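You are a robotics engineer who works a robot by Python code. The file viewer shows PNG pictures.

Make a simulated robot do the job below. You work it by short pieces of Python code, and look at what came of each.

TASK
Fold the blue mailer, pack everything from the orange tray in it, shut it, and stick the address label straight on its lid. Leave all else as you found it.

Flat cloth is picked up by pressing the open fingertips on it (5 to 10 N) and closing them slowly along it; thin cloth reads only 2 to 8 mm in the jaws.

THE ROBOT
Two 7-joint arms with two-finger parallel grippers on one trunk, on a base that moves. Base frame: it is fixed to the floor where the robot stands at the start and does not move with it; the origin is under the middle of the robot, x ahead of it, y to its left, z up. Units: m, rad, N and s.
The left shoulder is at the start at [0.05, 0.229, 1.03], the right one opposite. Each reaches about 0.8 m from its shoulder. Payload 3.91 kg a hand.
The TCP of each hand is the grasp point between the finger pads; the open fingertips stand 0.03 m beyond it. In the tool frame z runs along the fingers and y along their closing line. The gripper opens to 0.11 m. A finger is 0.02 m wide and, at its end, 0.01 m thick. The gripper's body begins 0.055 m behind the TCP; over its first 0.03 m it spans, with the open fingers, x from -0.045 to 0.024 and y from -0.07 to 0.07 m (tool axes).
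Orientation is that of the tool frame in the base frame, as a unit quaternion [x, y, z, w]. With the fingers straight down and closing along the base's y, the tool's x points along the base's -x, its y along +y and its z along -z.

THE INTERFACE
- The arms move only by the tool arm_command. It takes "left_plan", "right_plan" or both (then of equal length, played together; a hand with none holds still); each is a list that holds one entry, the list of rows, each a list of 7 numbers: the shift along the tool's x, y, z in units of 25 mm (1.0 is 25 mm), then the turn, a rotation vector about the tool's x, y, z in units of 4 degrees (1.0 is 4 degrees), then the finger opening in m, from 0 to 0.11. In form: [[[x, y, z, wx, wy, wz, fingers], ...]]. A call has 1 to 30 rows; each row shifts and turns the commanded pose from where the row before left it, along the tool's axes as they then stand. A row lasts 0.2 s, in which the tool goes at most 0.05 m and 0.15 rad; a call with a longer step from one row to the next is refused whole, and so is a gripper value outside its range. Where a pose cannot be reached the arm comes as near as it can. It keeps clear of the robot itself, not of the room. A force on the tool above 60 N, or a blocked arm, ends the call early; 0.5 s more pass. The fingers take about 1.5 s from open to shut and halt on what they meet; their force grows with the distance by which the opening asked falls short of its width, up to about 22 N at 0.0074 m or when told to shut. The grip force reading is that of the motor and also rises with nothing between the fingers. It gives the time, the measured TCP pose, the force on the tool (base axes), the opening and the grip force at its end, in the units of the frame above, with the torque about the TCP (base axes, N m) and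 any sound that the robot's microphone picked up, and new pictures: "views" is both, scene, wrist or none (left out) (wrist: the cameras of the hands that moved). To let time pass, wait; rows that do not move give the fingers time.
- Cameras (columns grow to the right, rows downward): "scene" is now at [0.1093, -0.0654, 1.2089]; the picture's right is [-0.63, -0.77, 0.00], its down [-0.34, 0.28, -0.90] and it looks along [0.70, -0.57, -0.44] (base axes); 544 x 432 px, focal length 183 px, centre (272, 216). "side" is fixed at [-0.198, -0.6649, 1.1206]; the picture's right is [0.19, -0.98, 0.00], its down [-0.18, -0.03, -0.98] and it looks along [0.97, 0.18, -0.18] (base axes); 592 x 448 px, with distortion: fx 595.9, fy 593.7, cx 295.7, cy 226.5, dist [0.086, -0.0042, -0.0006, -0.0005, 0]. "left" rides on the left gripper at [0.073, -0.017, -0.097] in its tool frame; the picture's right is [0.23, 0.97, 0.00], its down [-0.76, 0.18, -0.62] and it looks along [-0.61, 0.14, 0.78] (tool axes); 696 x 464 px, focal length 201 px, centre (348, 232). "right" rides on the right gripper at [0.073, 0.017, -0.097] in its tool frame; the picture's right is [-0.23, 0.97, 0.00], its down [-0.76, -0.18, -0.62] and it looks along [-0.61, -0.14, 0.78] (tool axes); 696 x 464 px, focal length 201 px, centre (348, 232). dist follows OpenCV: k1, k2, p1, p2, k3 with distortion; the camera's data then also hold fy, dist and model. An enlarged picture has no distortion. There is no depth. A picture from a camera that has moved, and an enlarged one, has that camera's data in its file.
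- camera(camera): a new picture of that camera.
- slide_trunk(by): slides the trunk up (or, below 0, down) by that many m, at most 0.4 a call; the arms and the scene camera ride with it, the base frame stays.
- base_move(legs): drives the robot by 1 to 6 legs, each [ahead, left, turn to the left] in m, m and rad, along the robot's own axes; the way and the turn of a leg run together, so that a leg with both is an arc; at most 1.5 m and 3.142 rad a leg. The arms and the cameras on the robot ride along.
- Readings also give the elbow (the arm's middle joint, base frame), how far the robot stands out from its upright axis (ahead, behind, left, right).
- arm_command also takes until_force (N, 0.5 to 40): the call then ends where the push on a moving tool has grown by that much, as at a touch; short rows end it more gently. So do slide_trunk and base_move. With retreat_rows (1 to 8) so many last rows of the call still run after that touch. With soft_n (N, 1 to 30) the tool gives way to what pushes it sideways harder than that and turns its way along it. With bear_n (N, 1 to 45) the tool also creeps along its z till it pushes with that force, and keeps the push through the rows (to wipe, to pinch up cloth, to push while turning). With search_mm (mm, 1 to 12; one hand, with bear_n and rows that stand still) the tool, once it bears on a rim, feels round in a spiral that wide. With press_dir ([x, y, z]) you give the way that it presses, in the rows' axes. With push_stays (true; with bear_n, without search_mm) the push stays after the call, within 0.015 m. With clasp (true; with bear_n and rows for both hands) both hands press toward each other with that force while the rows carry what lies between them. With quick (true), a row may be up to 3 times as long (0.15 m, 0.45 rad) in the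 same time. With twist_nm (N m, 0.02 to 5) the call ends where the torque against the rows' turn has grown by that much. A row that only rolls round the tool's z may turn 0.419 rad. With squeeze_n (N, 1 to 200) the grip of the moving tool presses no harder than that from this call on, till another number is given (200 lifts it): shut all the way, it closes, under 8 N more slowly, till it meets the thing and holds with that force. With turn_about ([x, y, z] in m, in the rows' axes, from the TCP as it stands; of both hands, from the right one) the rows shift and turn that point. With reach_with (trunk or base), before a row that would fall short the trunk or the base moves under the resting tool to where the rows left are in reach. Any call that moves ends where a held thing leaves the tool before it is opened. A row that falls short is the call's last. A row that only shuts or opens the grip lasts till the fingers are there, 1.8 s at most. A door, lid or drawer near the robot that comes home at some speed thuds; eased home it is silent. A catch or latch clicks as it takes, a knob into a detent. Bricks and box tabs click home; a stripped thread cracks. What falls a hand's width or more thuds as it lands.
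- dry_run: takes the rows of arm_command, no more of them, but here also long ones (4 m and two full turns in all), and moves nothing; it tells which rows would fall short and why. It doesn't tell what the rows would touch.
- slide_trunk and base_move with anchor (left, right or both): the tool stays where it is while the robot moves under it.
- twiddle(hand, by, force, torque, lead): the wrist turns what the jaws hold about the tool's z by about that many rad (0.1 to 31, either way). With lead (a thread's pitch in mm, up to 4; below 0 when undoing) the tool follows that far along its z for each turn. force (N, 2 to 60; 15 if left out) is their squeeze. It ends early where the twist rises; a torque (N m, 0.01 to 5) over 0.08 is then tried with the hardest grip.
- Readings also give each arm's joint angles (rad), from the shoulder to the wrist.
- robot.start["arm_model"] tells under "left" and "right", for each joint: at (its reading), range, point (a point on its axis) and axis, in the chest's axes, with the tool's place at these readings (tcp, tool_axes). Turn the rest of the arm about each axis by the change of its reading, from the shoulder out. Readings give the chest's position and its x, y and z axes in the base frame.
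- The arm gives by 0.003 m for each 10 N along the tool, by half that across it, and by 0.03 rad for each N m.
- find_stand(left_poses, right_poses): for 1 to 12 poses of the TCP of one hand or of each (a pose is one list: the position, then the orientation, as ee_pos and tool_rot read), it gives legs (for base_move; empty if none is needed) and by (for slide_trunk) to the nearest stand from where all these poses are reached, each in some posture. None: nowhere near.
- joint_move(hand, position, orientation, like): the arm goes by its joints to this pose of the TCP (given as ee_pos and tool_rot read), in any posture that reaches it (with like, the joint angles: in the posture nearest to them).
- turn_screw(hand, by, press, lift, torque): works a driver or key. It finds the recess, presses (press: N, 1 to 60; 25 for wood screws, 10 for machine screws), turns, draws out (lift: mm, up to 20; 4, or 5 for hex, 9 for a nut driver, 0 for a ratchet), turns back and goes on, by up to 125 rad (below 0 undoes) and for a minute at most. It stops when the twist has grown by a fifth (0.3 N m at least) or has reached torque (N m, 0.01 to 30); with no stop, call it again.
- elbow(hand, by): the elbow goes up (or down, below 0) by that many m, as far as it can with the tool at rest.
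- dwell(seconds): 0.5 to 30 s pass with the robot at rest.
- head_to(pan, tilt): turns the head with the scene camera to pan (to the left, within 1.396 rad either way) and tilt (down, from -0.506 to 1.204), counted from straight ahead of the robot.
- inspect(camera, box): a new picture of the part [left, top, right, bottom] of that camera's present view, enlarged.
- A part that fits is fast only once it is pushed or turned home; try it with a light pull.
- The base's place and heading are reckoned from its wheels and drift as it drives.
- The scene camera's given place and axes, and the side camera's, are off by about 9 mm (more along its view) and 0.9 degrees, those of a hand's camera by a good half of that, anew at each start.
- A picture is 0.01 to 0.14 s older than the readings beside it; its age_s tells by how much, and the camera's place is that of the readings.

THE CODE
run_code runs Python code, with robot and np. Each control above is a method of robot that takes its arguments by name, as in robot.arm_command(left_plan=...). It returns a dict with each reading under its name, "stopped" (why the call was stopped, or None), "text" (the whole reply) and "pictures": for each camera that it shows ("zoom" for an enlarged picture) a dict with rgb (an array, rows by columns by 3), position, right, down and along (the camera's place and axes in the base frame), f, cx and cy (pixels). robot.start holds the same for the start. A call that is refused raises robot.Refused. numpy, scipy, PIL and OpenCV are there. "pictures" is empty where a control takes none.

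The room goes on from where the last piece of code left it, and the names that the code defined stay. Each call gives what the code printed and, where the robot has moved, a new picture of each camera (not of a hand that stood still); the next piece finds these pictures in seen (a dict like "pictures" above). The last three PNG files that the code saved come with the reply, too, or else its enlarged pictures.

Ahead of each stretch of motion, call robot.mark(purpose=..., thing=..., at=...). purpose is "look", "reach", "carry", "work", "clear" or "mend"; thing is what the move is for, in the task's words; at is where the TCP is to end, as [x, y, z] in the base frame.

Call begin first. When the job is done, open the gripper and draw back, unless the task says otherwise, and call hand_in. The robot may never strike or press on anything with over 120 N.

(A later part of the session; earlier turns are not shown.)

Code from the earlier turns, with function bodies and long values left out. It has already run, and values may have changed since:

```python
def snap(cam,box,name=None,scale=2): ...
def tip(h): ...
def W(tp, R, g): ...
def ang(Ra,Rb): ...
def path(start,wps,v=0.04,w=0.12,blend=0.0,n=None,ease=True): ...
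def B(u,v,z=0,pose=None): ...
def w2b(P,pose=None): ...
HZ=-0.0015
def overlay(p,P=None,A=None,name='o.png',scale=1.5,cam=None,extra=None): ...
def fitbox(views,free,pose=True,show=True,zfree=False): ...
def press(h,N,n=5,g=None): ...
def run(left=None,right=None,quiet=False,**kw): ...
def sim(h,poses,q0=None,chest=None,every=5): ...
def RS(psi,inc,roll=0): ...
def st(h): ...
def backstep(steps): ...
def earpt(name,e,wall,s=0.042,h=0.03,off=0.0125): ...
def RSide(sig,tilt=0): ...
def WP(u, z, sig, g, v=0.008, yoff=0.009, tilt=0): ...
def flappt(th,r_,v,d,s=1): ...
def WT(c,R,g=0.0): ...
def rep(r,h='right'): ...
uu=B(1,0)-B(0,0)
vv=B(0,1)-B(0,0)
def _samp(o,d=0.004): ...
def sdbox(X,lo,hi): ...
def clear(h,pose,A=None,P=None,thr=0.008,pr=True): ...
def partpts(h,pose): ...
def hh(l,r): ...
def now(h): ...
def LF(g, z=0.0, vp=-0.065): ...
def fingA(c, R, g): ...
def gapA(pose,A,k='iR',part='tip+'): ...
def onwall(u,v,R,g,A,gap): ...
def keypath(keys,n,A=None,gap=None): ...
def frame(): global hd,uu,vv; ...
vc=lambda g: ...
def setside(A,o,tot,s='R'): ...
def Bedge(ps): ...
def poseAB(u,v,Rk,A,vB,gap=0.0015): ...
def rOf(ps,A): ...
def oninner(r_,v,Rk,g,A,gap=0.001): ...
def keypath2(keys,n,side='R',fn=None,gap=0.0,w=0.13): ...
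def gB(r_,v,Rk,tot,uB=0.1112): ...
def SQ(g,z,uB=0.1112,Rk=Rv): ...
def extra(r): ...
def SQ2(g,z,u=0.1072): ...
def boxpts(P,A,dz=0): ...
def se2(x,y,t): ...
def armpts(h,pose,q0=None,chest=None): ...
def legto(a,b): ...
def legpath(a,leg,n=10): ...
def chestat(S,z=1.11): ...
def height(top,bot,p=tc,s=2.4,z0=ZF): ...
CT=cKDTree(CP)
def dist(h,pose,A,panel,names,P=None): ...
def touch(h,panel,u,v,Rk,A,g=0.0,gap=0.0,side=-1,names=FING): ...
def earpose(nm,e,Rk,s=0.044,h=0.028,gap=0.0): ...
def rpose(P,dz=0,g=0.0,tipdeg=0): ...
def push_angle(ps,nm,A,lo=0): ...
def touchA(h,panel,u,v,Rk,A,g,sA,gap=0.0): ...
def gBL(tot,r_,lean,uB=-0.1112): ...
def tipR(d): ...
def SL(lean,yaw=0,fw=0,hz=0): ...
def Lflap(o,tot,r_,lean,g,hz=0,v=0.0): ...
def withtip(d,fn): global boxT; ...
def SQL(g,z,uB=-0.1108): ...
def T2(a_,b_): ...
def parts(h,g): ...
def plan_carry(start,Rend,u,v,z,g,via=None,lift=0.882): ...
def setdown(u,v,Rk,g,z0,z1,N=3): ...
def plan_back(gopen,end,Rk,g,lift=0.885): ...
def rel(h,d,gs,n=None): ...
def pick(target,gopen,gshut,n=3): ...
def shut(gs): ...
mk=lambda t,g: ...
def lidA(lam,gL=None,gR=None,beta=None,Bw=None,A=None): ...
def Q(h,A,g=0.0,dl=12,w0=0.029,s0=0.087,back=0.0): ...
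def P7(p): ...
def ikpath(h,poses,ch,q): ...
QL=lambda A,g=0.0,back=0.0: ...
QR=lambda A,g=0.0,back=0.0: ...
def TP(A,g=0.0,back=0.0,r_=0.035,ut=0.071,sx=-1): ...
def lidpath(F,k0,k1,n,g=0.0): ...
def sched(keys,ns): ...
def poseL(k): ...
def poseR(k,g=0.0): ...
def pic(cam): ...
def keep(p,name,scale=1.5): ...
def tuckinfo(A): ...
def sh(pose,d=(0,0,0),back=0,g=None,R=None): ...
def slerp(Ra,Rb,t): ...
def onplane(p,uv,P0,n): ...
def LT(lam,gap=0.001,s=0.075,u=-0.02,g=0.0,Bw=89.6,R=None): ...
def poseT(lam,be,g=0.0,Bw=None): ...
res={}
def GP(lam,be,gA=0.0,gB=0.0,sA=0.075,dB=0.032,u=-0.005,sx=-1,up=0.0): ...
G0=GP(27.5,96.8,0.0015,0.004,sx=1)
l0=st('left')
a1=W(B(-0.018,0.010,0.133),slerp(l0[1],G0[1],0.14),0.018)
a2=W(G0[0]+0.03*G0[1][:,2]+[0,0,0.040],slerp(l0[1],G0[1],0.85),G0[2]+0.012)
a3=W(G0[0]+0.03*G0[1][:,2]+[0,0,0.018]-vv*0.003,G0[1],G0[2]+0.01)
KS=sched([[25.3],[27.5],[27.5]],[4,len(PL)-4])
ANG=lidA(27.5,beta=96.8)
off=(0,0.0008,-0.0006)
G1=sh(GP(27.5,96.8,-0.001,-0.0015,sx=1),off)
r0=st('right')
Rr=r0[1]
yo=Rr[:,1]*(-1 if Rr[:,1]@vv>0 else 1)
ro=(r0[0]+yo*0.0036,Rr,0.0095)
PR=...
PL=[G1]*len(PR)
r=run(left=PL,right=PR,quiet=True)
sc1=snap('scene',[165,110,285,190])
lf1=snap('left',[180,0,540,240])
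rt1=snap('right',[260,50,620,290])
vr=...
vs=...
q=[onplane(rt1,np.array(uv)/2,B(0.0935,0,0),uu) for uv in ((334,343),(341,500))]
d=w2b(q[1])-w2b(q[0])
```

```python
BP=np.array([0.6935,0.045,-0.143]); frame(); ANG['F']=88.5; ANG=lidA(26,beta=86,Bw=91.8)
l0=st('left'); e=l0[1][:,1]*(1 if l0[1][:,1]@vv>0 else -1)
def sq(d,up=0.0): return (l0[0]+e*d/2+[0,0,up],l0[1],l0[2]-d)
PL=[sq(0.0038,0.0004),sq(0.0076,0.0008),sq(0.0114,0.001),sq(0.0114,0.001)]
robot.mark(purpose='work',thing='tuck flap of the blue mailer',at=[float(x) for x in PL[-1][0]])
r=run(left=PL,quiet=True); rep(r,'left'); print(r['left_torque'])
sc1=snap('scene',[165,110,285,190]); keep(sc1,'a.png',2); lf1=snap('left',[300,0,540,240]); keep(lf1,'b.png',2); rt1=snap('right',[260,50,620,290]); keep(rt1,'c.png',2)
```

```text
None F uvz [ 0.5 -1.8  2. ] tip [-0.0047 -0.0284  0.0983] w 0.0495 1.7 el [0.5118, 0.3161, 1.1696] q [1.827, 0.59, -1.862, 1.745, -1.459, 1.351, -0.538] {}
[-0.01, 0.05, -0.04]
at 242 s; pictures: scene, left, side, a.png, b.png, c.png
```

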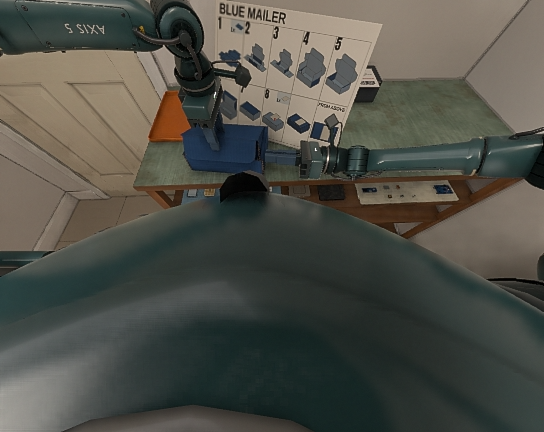

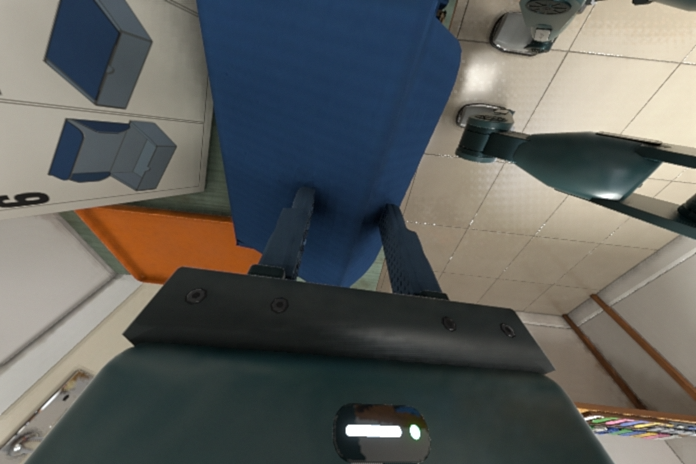

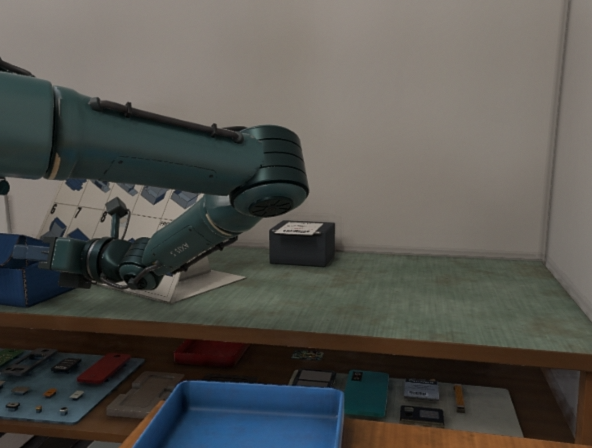

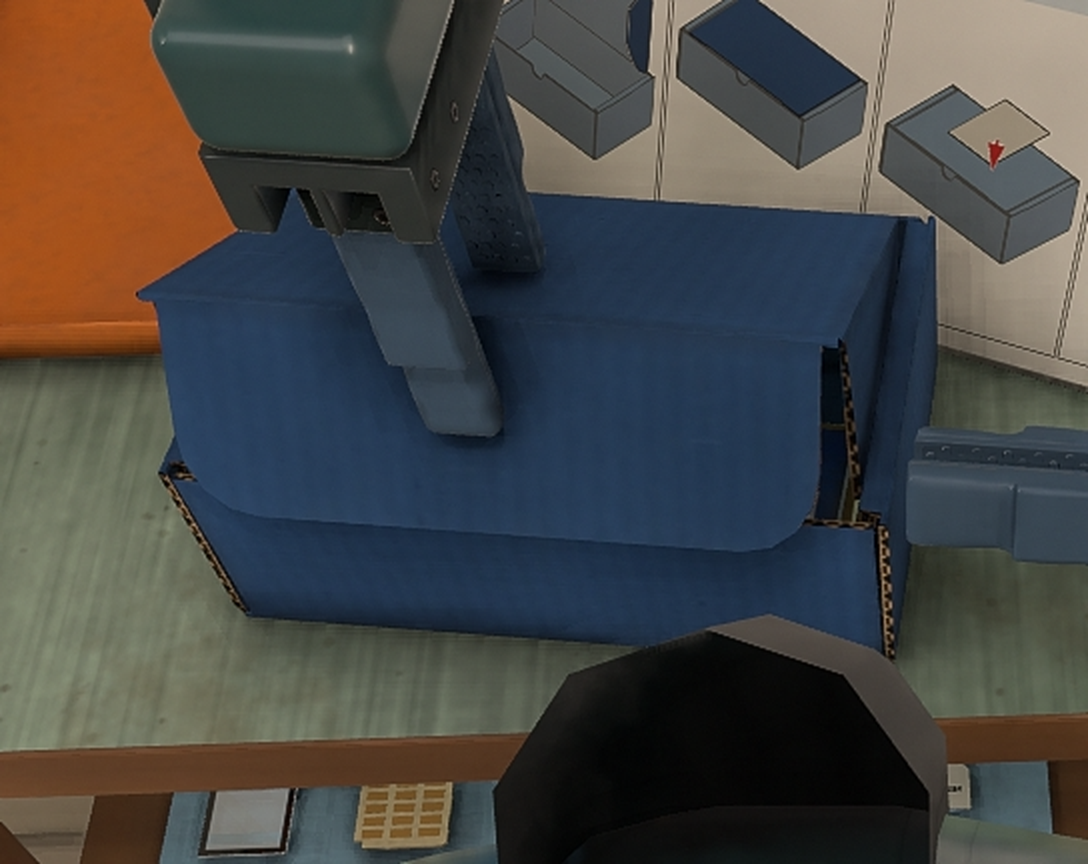

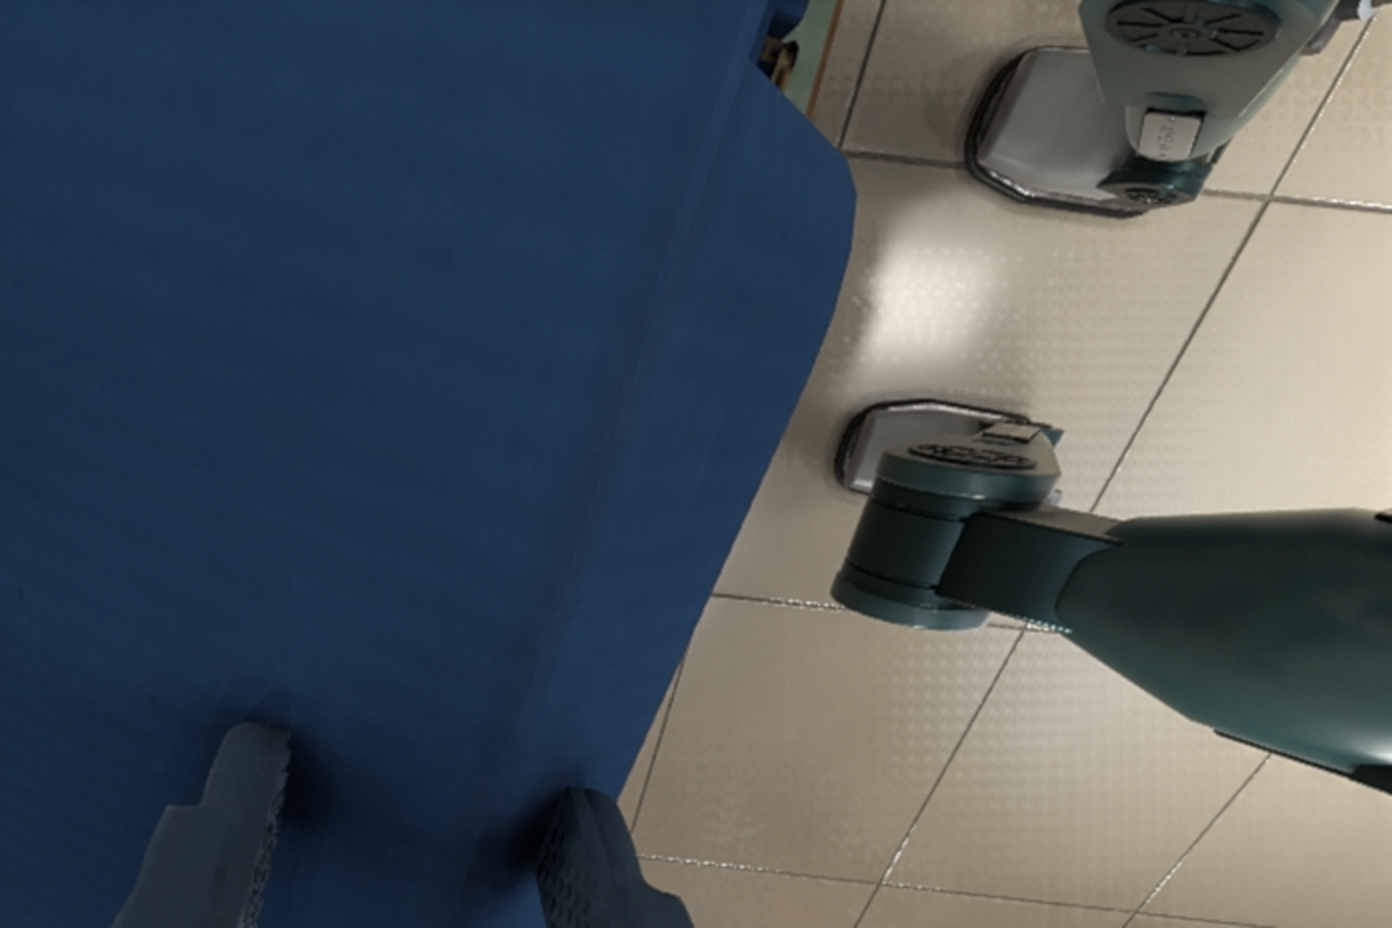

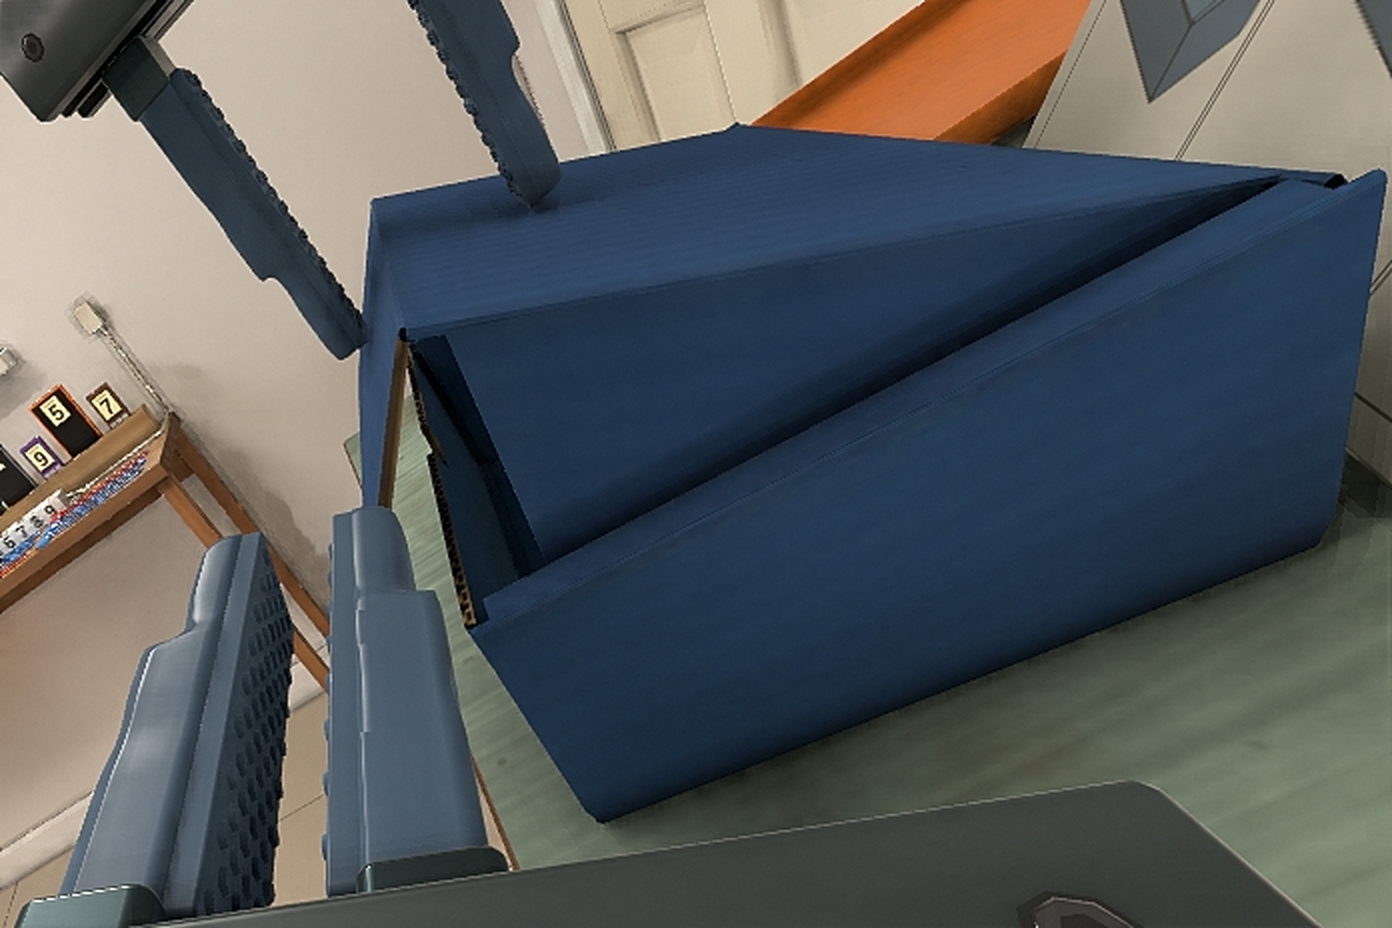

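```python
vr=(rt1,2,[(('L',0.0985,0.261,HZ),(403,334)),(('L',-0.0985,0.261,-.003),(373,200)),(('B',0.106,0.131,HZ),(1334,181)),(('oR',0.1715,0.068,-.003),(1385,173)),(('oR',0.109,0.068,-.003),(1321,542)),(('oR',0.109,-0.068,-.003),(600,821)),(('oR',0.1715,-0.068,-.003),(473,632)),(('oL',-0.1715,0.068,-.002),(739,123))])
vs=(sc1,2,[(('F',-0.106,-0.13,HZ),(167,476)),(('F',0.106,-0.13,HZ),(884,528)),(('base',-0.106,-0.069,-.003),(250,615)),(('oR',.1715,.068,-.002),(933,218)),(('L',0.0985,0.261,HZ),(840,344)),(('L',-0.0985,0.261,HZ),(138,294))])
for nm,v,fr in (('r',[vr],['L','B']),('s',[vs],['L','F'])):
  for zf in (True,False):
    P,A=fitbox(v,fr,zfree=zf); print('   lam',round(180-A['B']-A['L'],1)); res[nm]=(P,A)
q=[onplane(rt1,np.array(uv)/2,B(0.0935,0,0),uu) for uv in ((405,343),(386,500))]; print([w2b(x) for x in q])
d=w2b(q[1])-w2b(q[0]); print('tuck below horizontal',np.degrees(np.arctan2(-d[2],-d[1])))
a=snap('scene',[235,100,345,180]); keep(a,'a.png',2)
```

```text
pose [ 0.7104  0.0429 -0.1387] -7.9 dz 0.0003 {'L': np.float64(65.4), 'B': np.float64(91.8)} res mm [ 0.3  0.9 -0.2 -0.7 -0.1 -0.1 -0.5  1.   2.5 -1.5 -1.4  0.1  0.4  0.1 -0.1 -0. ]
   lam 22.8
pose [ 0.7106  0.0432 -0.1379] -7.9 dz -0.021 {'L': np.float64(65.3), 'B': np.float64(91.9)} res mm [ 0.7  0.8  0.  -0.7 -0.2  0.2 -0.5  1.3  2.5 -1.5 -1.   0.1  0.8  0.1 -0.1  0.3]
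   lam 22.9
pose [ 0.7081  0.0436 -0.143 ] -8.2 dz 0.001 {'L': np.float64(65.4), 'F': np.float64(88.0)} res mm [ 0.7 -0.2 -4.   0.3  0.7  0.3  0.3 -0.9  0.3  0.1 -1.2  0.1]
   lam 22.8
pose [ 0.709   0.0439 -0.1431] -8.2 dz 0.0042 {'L': np.float64(65.3), 'F': np.float64(88.0)} res mm [ 1.1 -0.1 -4.2  0.3  1.   0.3 -0.  -0.5  0.1  0.1 -0.8  0.1]
   lam 22.9
[array([ 0.0935, -0.0371,  0.1104]), array([ 0.0935, -0.0544,  0.0875])]
tuck below horizontal 52.82746166019367
at 242 s; pictures: a.png
```

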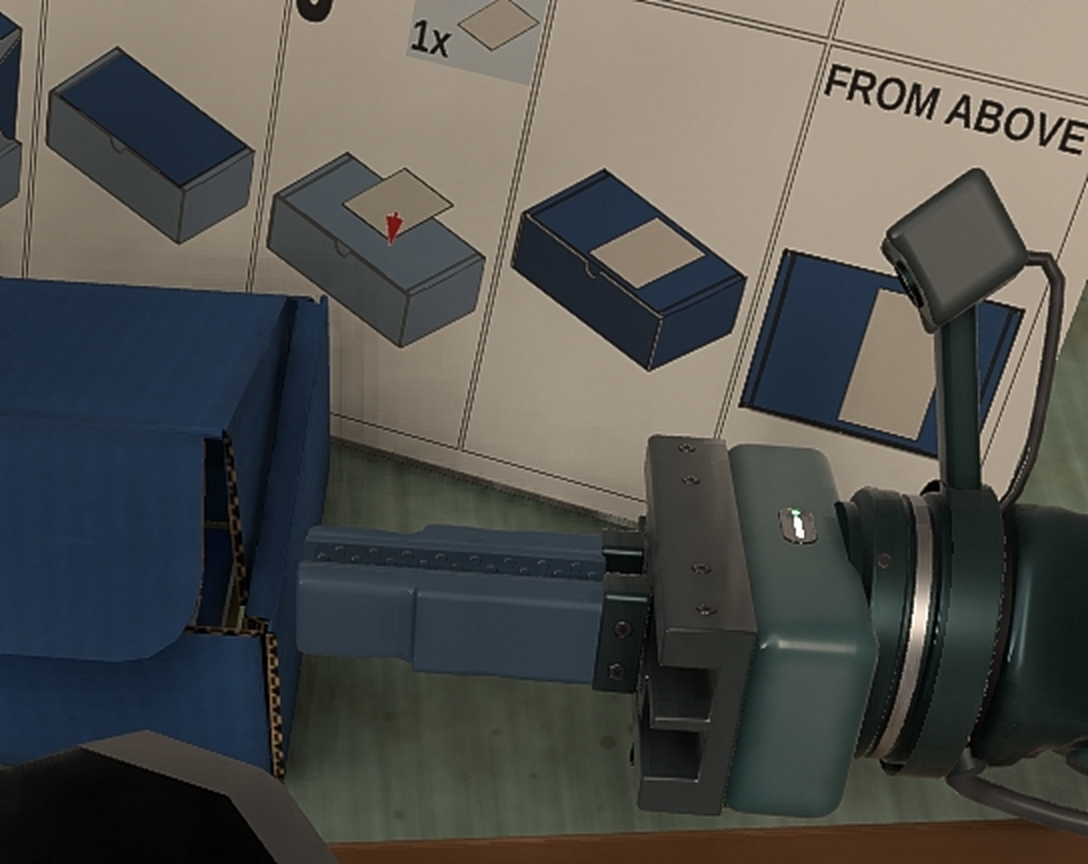

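```python
BP=np.array([0.709,0.043,-0.140]); frame(); ANG['F']=88.3; ANG=lidA(22.8,beta=76,Bw=91.8)
print('BR to card',CT.query(B(0.1105,0.068,0.0))[0])
zz=np.array([0,0,1.]); RA=np.c_[zz,np.cross(-uu,zz),-uu]
HA=lambda gap,u=0.1027,g=0.044: W(B(u,-0.027,0.0625+0.01+gap),RA,g)
r0=st('right'); print(w2b(tip('right')),ang(r0[1],RA))
PA=path(r0,[HA(0.012,u=0.112),HA(0.006),HA(0.002)],v=0.015,w=0.12,blend=0.004)
for q in PA: print(w2b(q[0]+0.03*q[1][:,2]),clear('right',q,pr=False),round(min(CT.query(X)[0].min() for X in partpts('right',q).values()),3),round(min(X[:,2].min() for X in partpts('right',q).values())-0.799,3))
sim('right',PA,every=9)
print(clear('left',now('left'),pr=False))
for lam,be,dB in ((27,60,0.046),(27,75,0.045),(27,90,0.043),(27,105,0.041),(20,105,0.041)):
    G=GP(lam,be,sA=0.058,dB=dB,u=0.025,sx=1); print(lam,be,round(G[2],4),w2b(G[0]+0.03*G[1][:,2]),np.degrees(np.arcsin(G[1][:,2]@vv)).round(1),clear('left',G,lidA(lam,beta=be),pr=False),hh(G,HA(0))[0],round(min(CT.query(X)[0].min() for X in partpts('left',G).values()),3))
```

```text
BR to card 0.006463618511573493
[ 0.1209 -0.0841  0.0941] 0.34691261616663194
[ 0.1198 -0.0769  0.0928] {} 0.066 0.045
[ 0.1175 -0.0625  0.0904] {} 0.05 0.045
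[ 0.1153 -0.0482  0.088 ] {} 0.035 0.044
[ 0.1131 -0.0338  0.0856] {} 0.02 0.044
[ 0.1055 -0.027   0.0803] {'tip+/L': 5.5, 'tip+/dR': 5.3, 'tip-/dR': 4.9, 'tip+/oR': 7.8, 'tip-/oR': 7.8, 'tip+/sR': 7.8, 'tip-/sR': 7.8} 0.011 0.04
[ 0.1027 -0.027   0.0745] {'tip+/L': 3.2, 'tip+/dR': 2.3, 'tip-/dR': 2.0, 'tip-/eFR': 4.8, 'tip+/oR': 2.0, 'tip-/oR': 2.0, 'tip+/sR': 2.0, 'tip-/sR': 2.0, 'tip+/iR': 2.4, 'tip-/iR': 2.4} 0.008 0.034
0 e0.000 [ 1.36  0.77 -1.99  1.74 -2.55 -0.64  0.9 ] el [ 0.44 -0.5   1.05] wr [ 0.59 -0.28  0.9 ]
5 e0.000 [ 1.38  0.6  -2.05  1.49 -2.49 -0.77  0.63] el [ 0.47 -0.46  1.05] wr [ 0.64 -0.27  0.88]
{'card': (np.float64(0.016), 'hand', 5)}
{'tip-/L': 1.8, 'tip+/T': 1.2}
27 60 0.1045 [ 0.025  -0.0371  0.0929] -4.1 {'tip-/L': 0.7, 'tip+/T': 0.9} 0.069 0.104
27 75 0.0961 [ 0.025  -0.033   0.0886] 0.6 {'tip-/L': 0.8, 'tip+/T': 0.3} 0.069 0.105
27 90 0.0859 [ 0.025  -0.0278  0.086 ] 4.2 {'tip-/L': 0.8, 'tip+/T': 0.3} 0.069 0.105
27 105 0.0753 [ 0.025  -0.0224  0.0849] 6.4 {'tip-/L': 0.9, 'tip+/T': 0.2} 0.068 0.105
20 105 0.0753 [ 0.025  -0.0246  0.074 ] 13.4 {'tip+/F': 1.1, 'tip-/L': 0.9, 'tip+/T': 0.2} 0.068 0.105
at 242 s; pictures: none, as the robot has not moved
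```

```python
HA=lambda gap,u=0.1027,g=0.028: W(B(u,-0.040,0.0625+0.01+gap),RA,g)
PA=path(st('right'),[HA(0.011,u=0.110),HA(0.005),HA(0.0)],v=0.015,w=0.12,blend=0.004)
print(min(CT.query(X)[0].min() for X in partpts('right',PA[-1]).values()))
robot.mark(purpose='work',thing='side wall of the blue mailer (hold it down)',at=[float(x) for x in PA[-1][0]])
r=run(right=PA,quiet=True); rep(r)
r=press('right',16,n=6); rep(r); print(r['right_torque'])
keep(snap('scene',[235,100,345,180]),'a.png',2); keep(snap('right',[240,60,540,260]),'b.png',2)
```

```text
0.018599286881678306
None F uvz [-0.4 -0.6  3.3] tip [ 0.102  -0.0406  0.0737] w 0.0285 0.0 el [0.4609, -0.4626, 1.0318] q [1.318, 0.644, -1.965, 1.541, -2.569, -0.717, 0.642] {}
t=245.1 stopped=None
 l p=[0.6613, 0.0535, 0.9308] tip=[0.6638 0.0532 0.9009] z=[ 0.08 -0.01 -1.  ] F=[-1.3, 0.5, 1.8] T=[0.02, 0.06, -0.02] w=0.0494 g=0.7 el=[0.5078, 0.3194, 1.1704]
 r p=[0.6505, -0.0809, 0.8759] tip=[ 0.6546 -0.0512  0.877 ] z=[0.14 0.99 0.04] F=[-1.0, -1.0, 15.3] T=[0.4, 0.06, -0.02] w=0.0285 g=0.1 el=[0.4602, -0.4647, 1.0284]
 left_mean force: [-1.71, 0.1, 1.59]
 right_mean force: [-0.48, -0.59, 13.11]
 right_still pressing with: 16
 right joints allow a turn about the tool's z of: [2.618, -3.84]
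 stops so far: 1
   right rows 6 err [ 0.0001  0.0011 -0.001 ] 0.026
None F uvz [ 0.7 -0.4 13.1] tip [ 0.1009 -0.0407  0.0735] w 0.0285 0.1 el [0.4602, -0.4647, 1.0284] q [1.295, 0.634, -1.953, 1.518, -2.562, -0.745, 0.628] {}
[0.4, 0.06, -0.02]
at 245 s; pictures: scene, right, side, a.png, b.png
```

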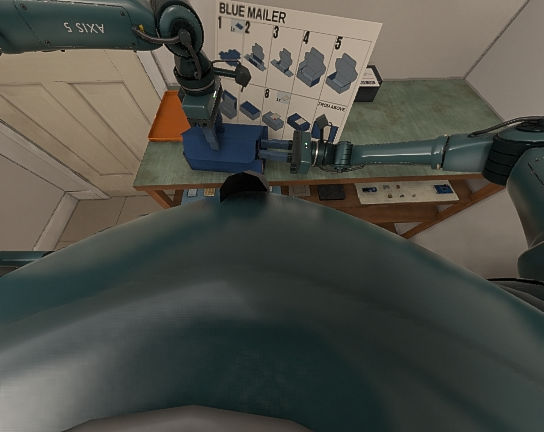

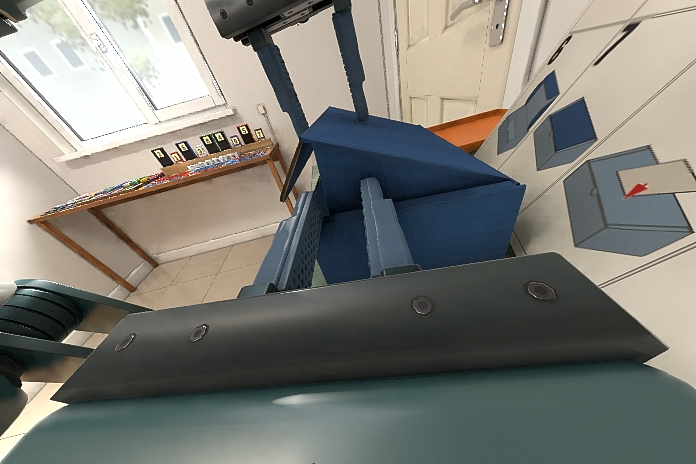

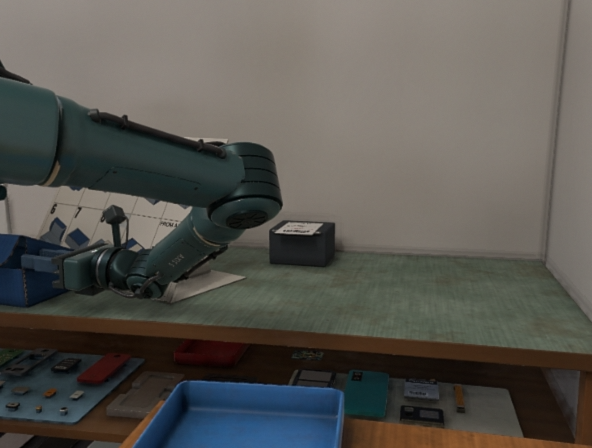

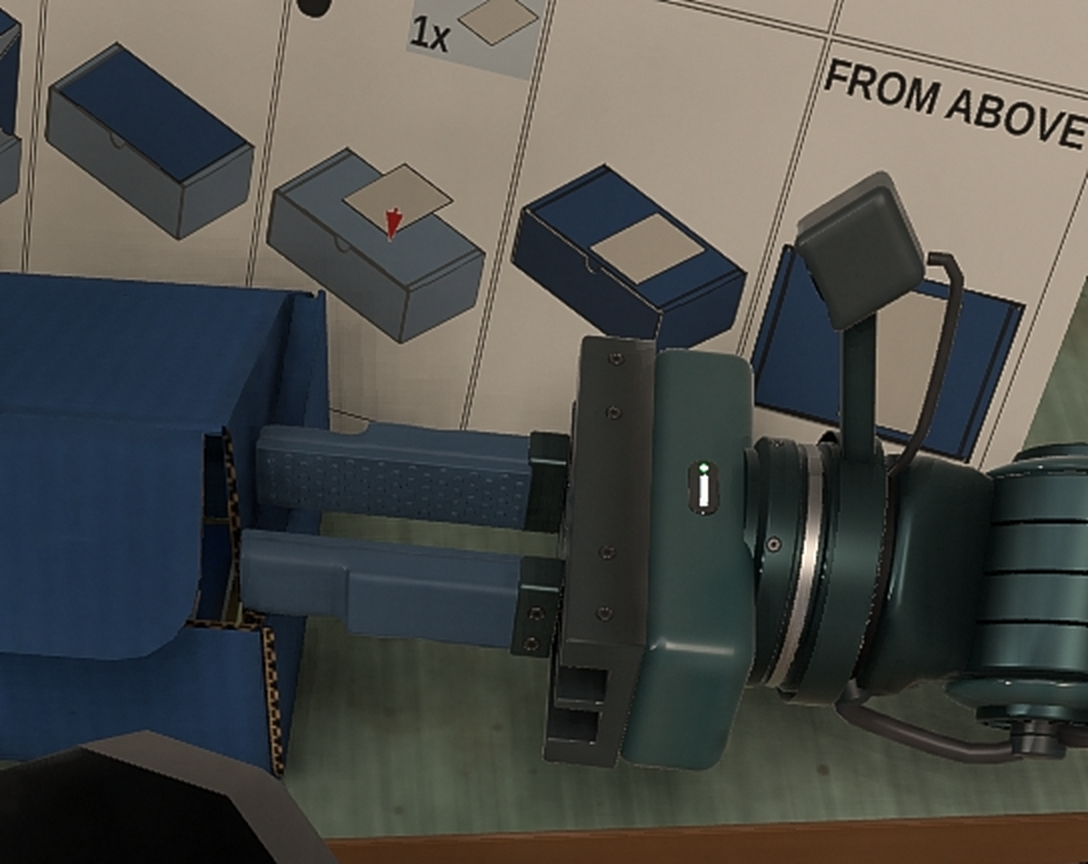

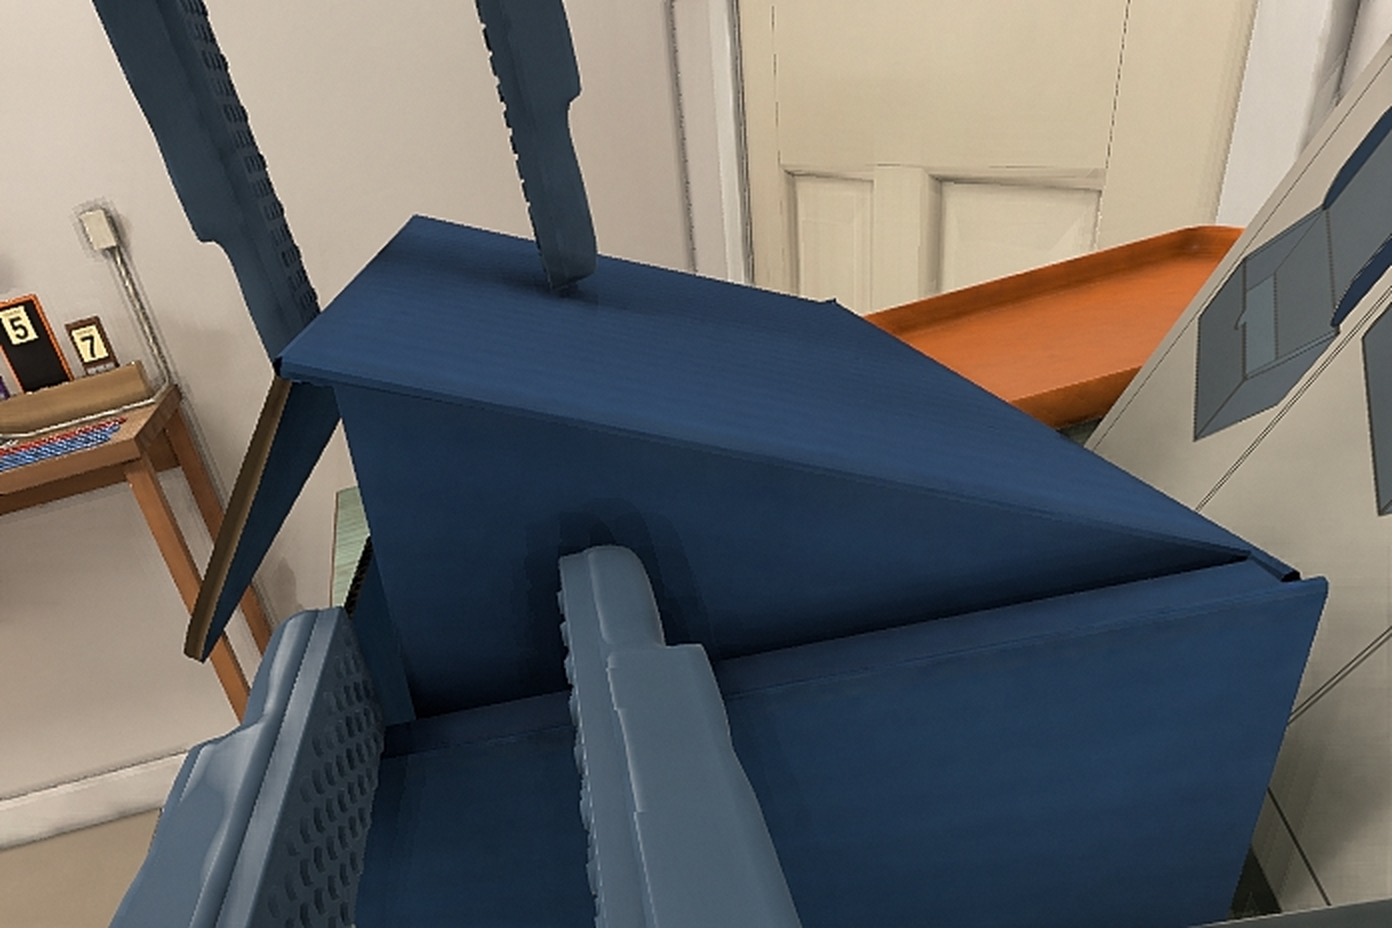

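```python
KS=sched([[23.3,70,0.089,0.022,-0.004],[25,62,0.083,0.026,0.002],[27.5,60,0.058,0.046,0.025]],[2,5])
PL=[GP(k[0],k[1],sA=k[2],dB=k[3],u=k[4],sx=1) for k in KS]
print([round(p[2],4) for p in PL],[round(ang(a[1],b[1]),3) for a,b in zip([st('left')]+PL,PL)])
robot.mark(purpose='reach',thing='tuck flap of the blue mailer',at=[float(x) for x in PL[-1][0]])
r=run(left=PL,quiet=True); rep(r,'left'); rep(r)
ANG=lidA(27.5,beta=60)
sc1=snap('scene',[165,100,285,180]); keep(sc1,'a.png',2); rt1=snap('right',[240,60,540,260]); overlay(rt1,name='b.png',scale=2)
```

```text
[np.float64(0.0597), np.float64(0.065), np.float64(0.0728), np.float64(0.0807), np.float64(0.0886), np.float64(0.0965), np.float64(0.1045)] [np.float64(0.112), np.float64(0.033), np.float64(0.0), np.float64(0.003), np.float64(0.004), np.float64(0.005), np.float64(0.006)]
None F uvz [-0.3 -1.9  0. ] tip [ 0.0244 -0.0364  0.0952] w 0.1049 0.7 el [0.5317, 0.2772, 1.1592] q [1.777, 0.442, -1.829, 1.517, -1.311, 1.461, -0.635] {}
None F uvz [ 0.7 -0.2 15.4] tip [ 0.1008 -0.0406  0.0734] w 0.0285 0.0 el [0.4602, -0.4647, 1.0284] q [1.295, 0.634, -1.953, 1.518, -2.562, -0.745, 0.628] {}
at 248 s; pictures: scene, left, side, a.png, b.png
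```

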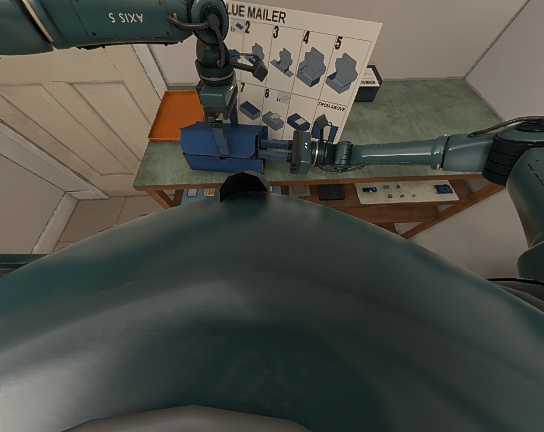

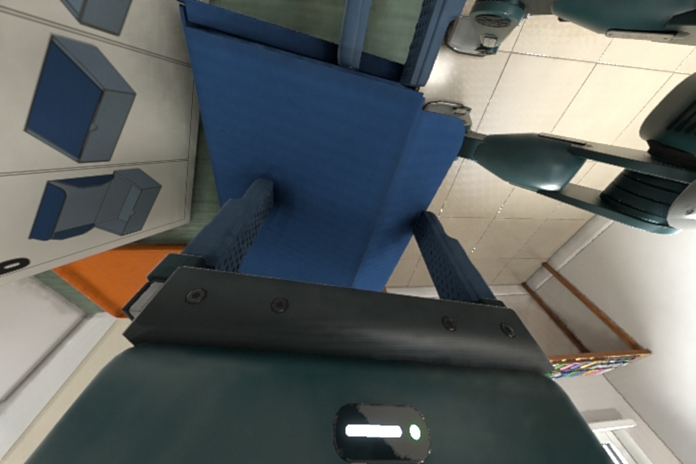

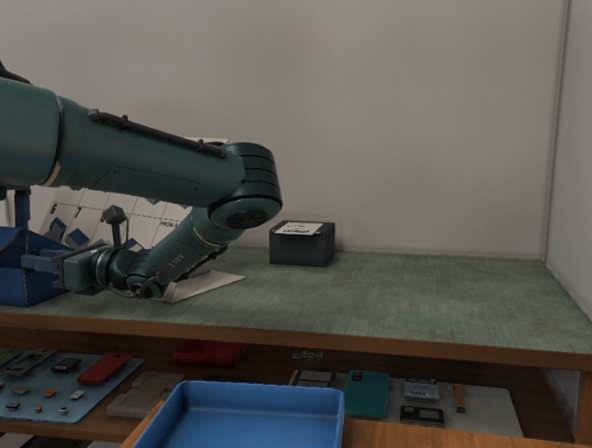

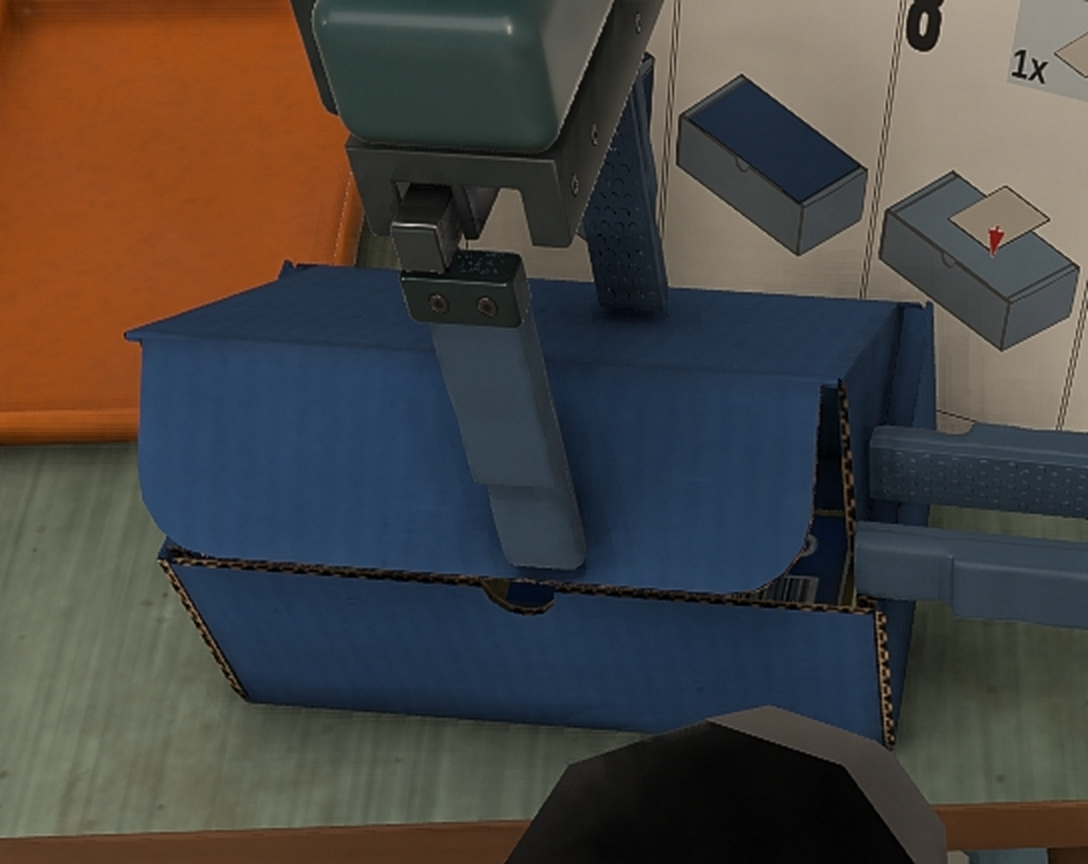

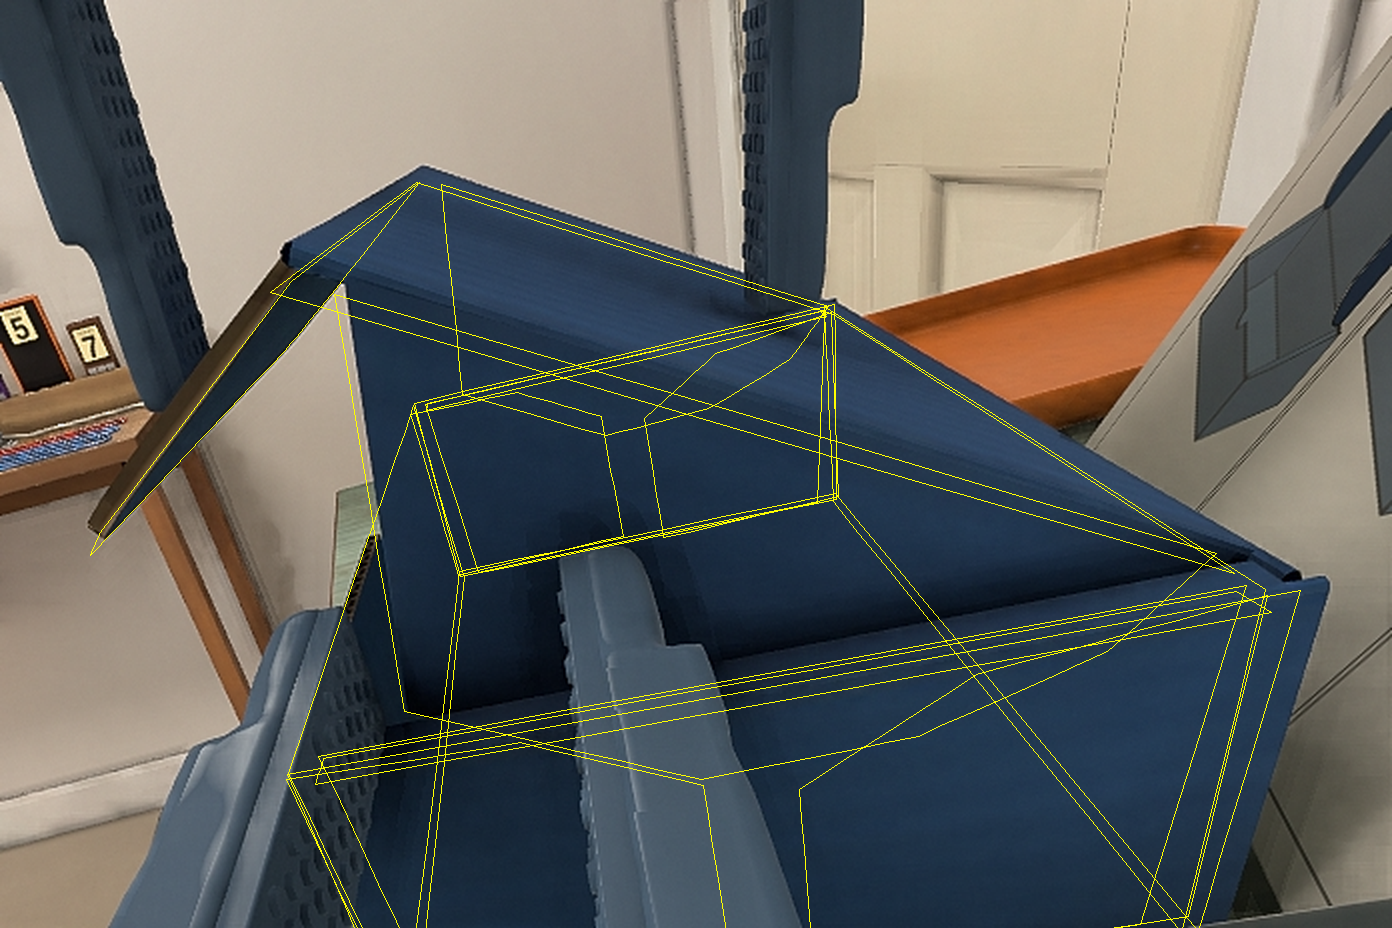

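```python
KS=sched([[27.5,60,0.058,0.046],[27.3,107,0.058,0.041]],[8])
PL=[GP(k[0],k[1],sA=k[2],dB=k[3],u=0.025,sx=1) for k in KS]; PL+=[PL[-1]]
print([round(float(p[2]),4) for p in PL])
robot.mark(purpose='work',thing='tuck flap of the blue mailer',at=[float(x) for x in PL[-1][0]])
r=run(left=PL,quiet=True); rep(r,'left'); rep(r)
ANG=lidA(27.3,beta=107)
sc1=snap('scene',[165,100,285,180]); keep(sc1,'a.png',2); rt1=snap('right',[240,60,540,260]); keep(rt1,'b.png',2); lf1=snap('left',[290,20,530,260]); keep(lf1,'c.png',2)
```

```text
[0.1012, 0.0977, 0.094, 0.0902, 0.0862, 0.0822, 0.0781, 0.074, 0.074]
None F uvz [ 0.6 -4.2  2.3] tip [ 0.025  -0.0234  0.0866] w 0.0753 1.8 el [0.5238, 0.2893, 1.1631] q [1.791, 0.485, -1.857, 1.649, -1.487, 1.323, -0.524] {}
None F uvz [-0.1  0.7 15.5] tip [ 0.1008 -0.0406  0.0734] w 0.0285 0.1 el [0.4602, -0.4647, 1.0284] q [1.295, 0.634, -1.955, 1.517, -2.562, -0.745, 0.628] {}
at 249 s; pictures: scene, left, side, a.png, b.png, c.png
```

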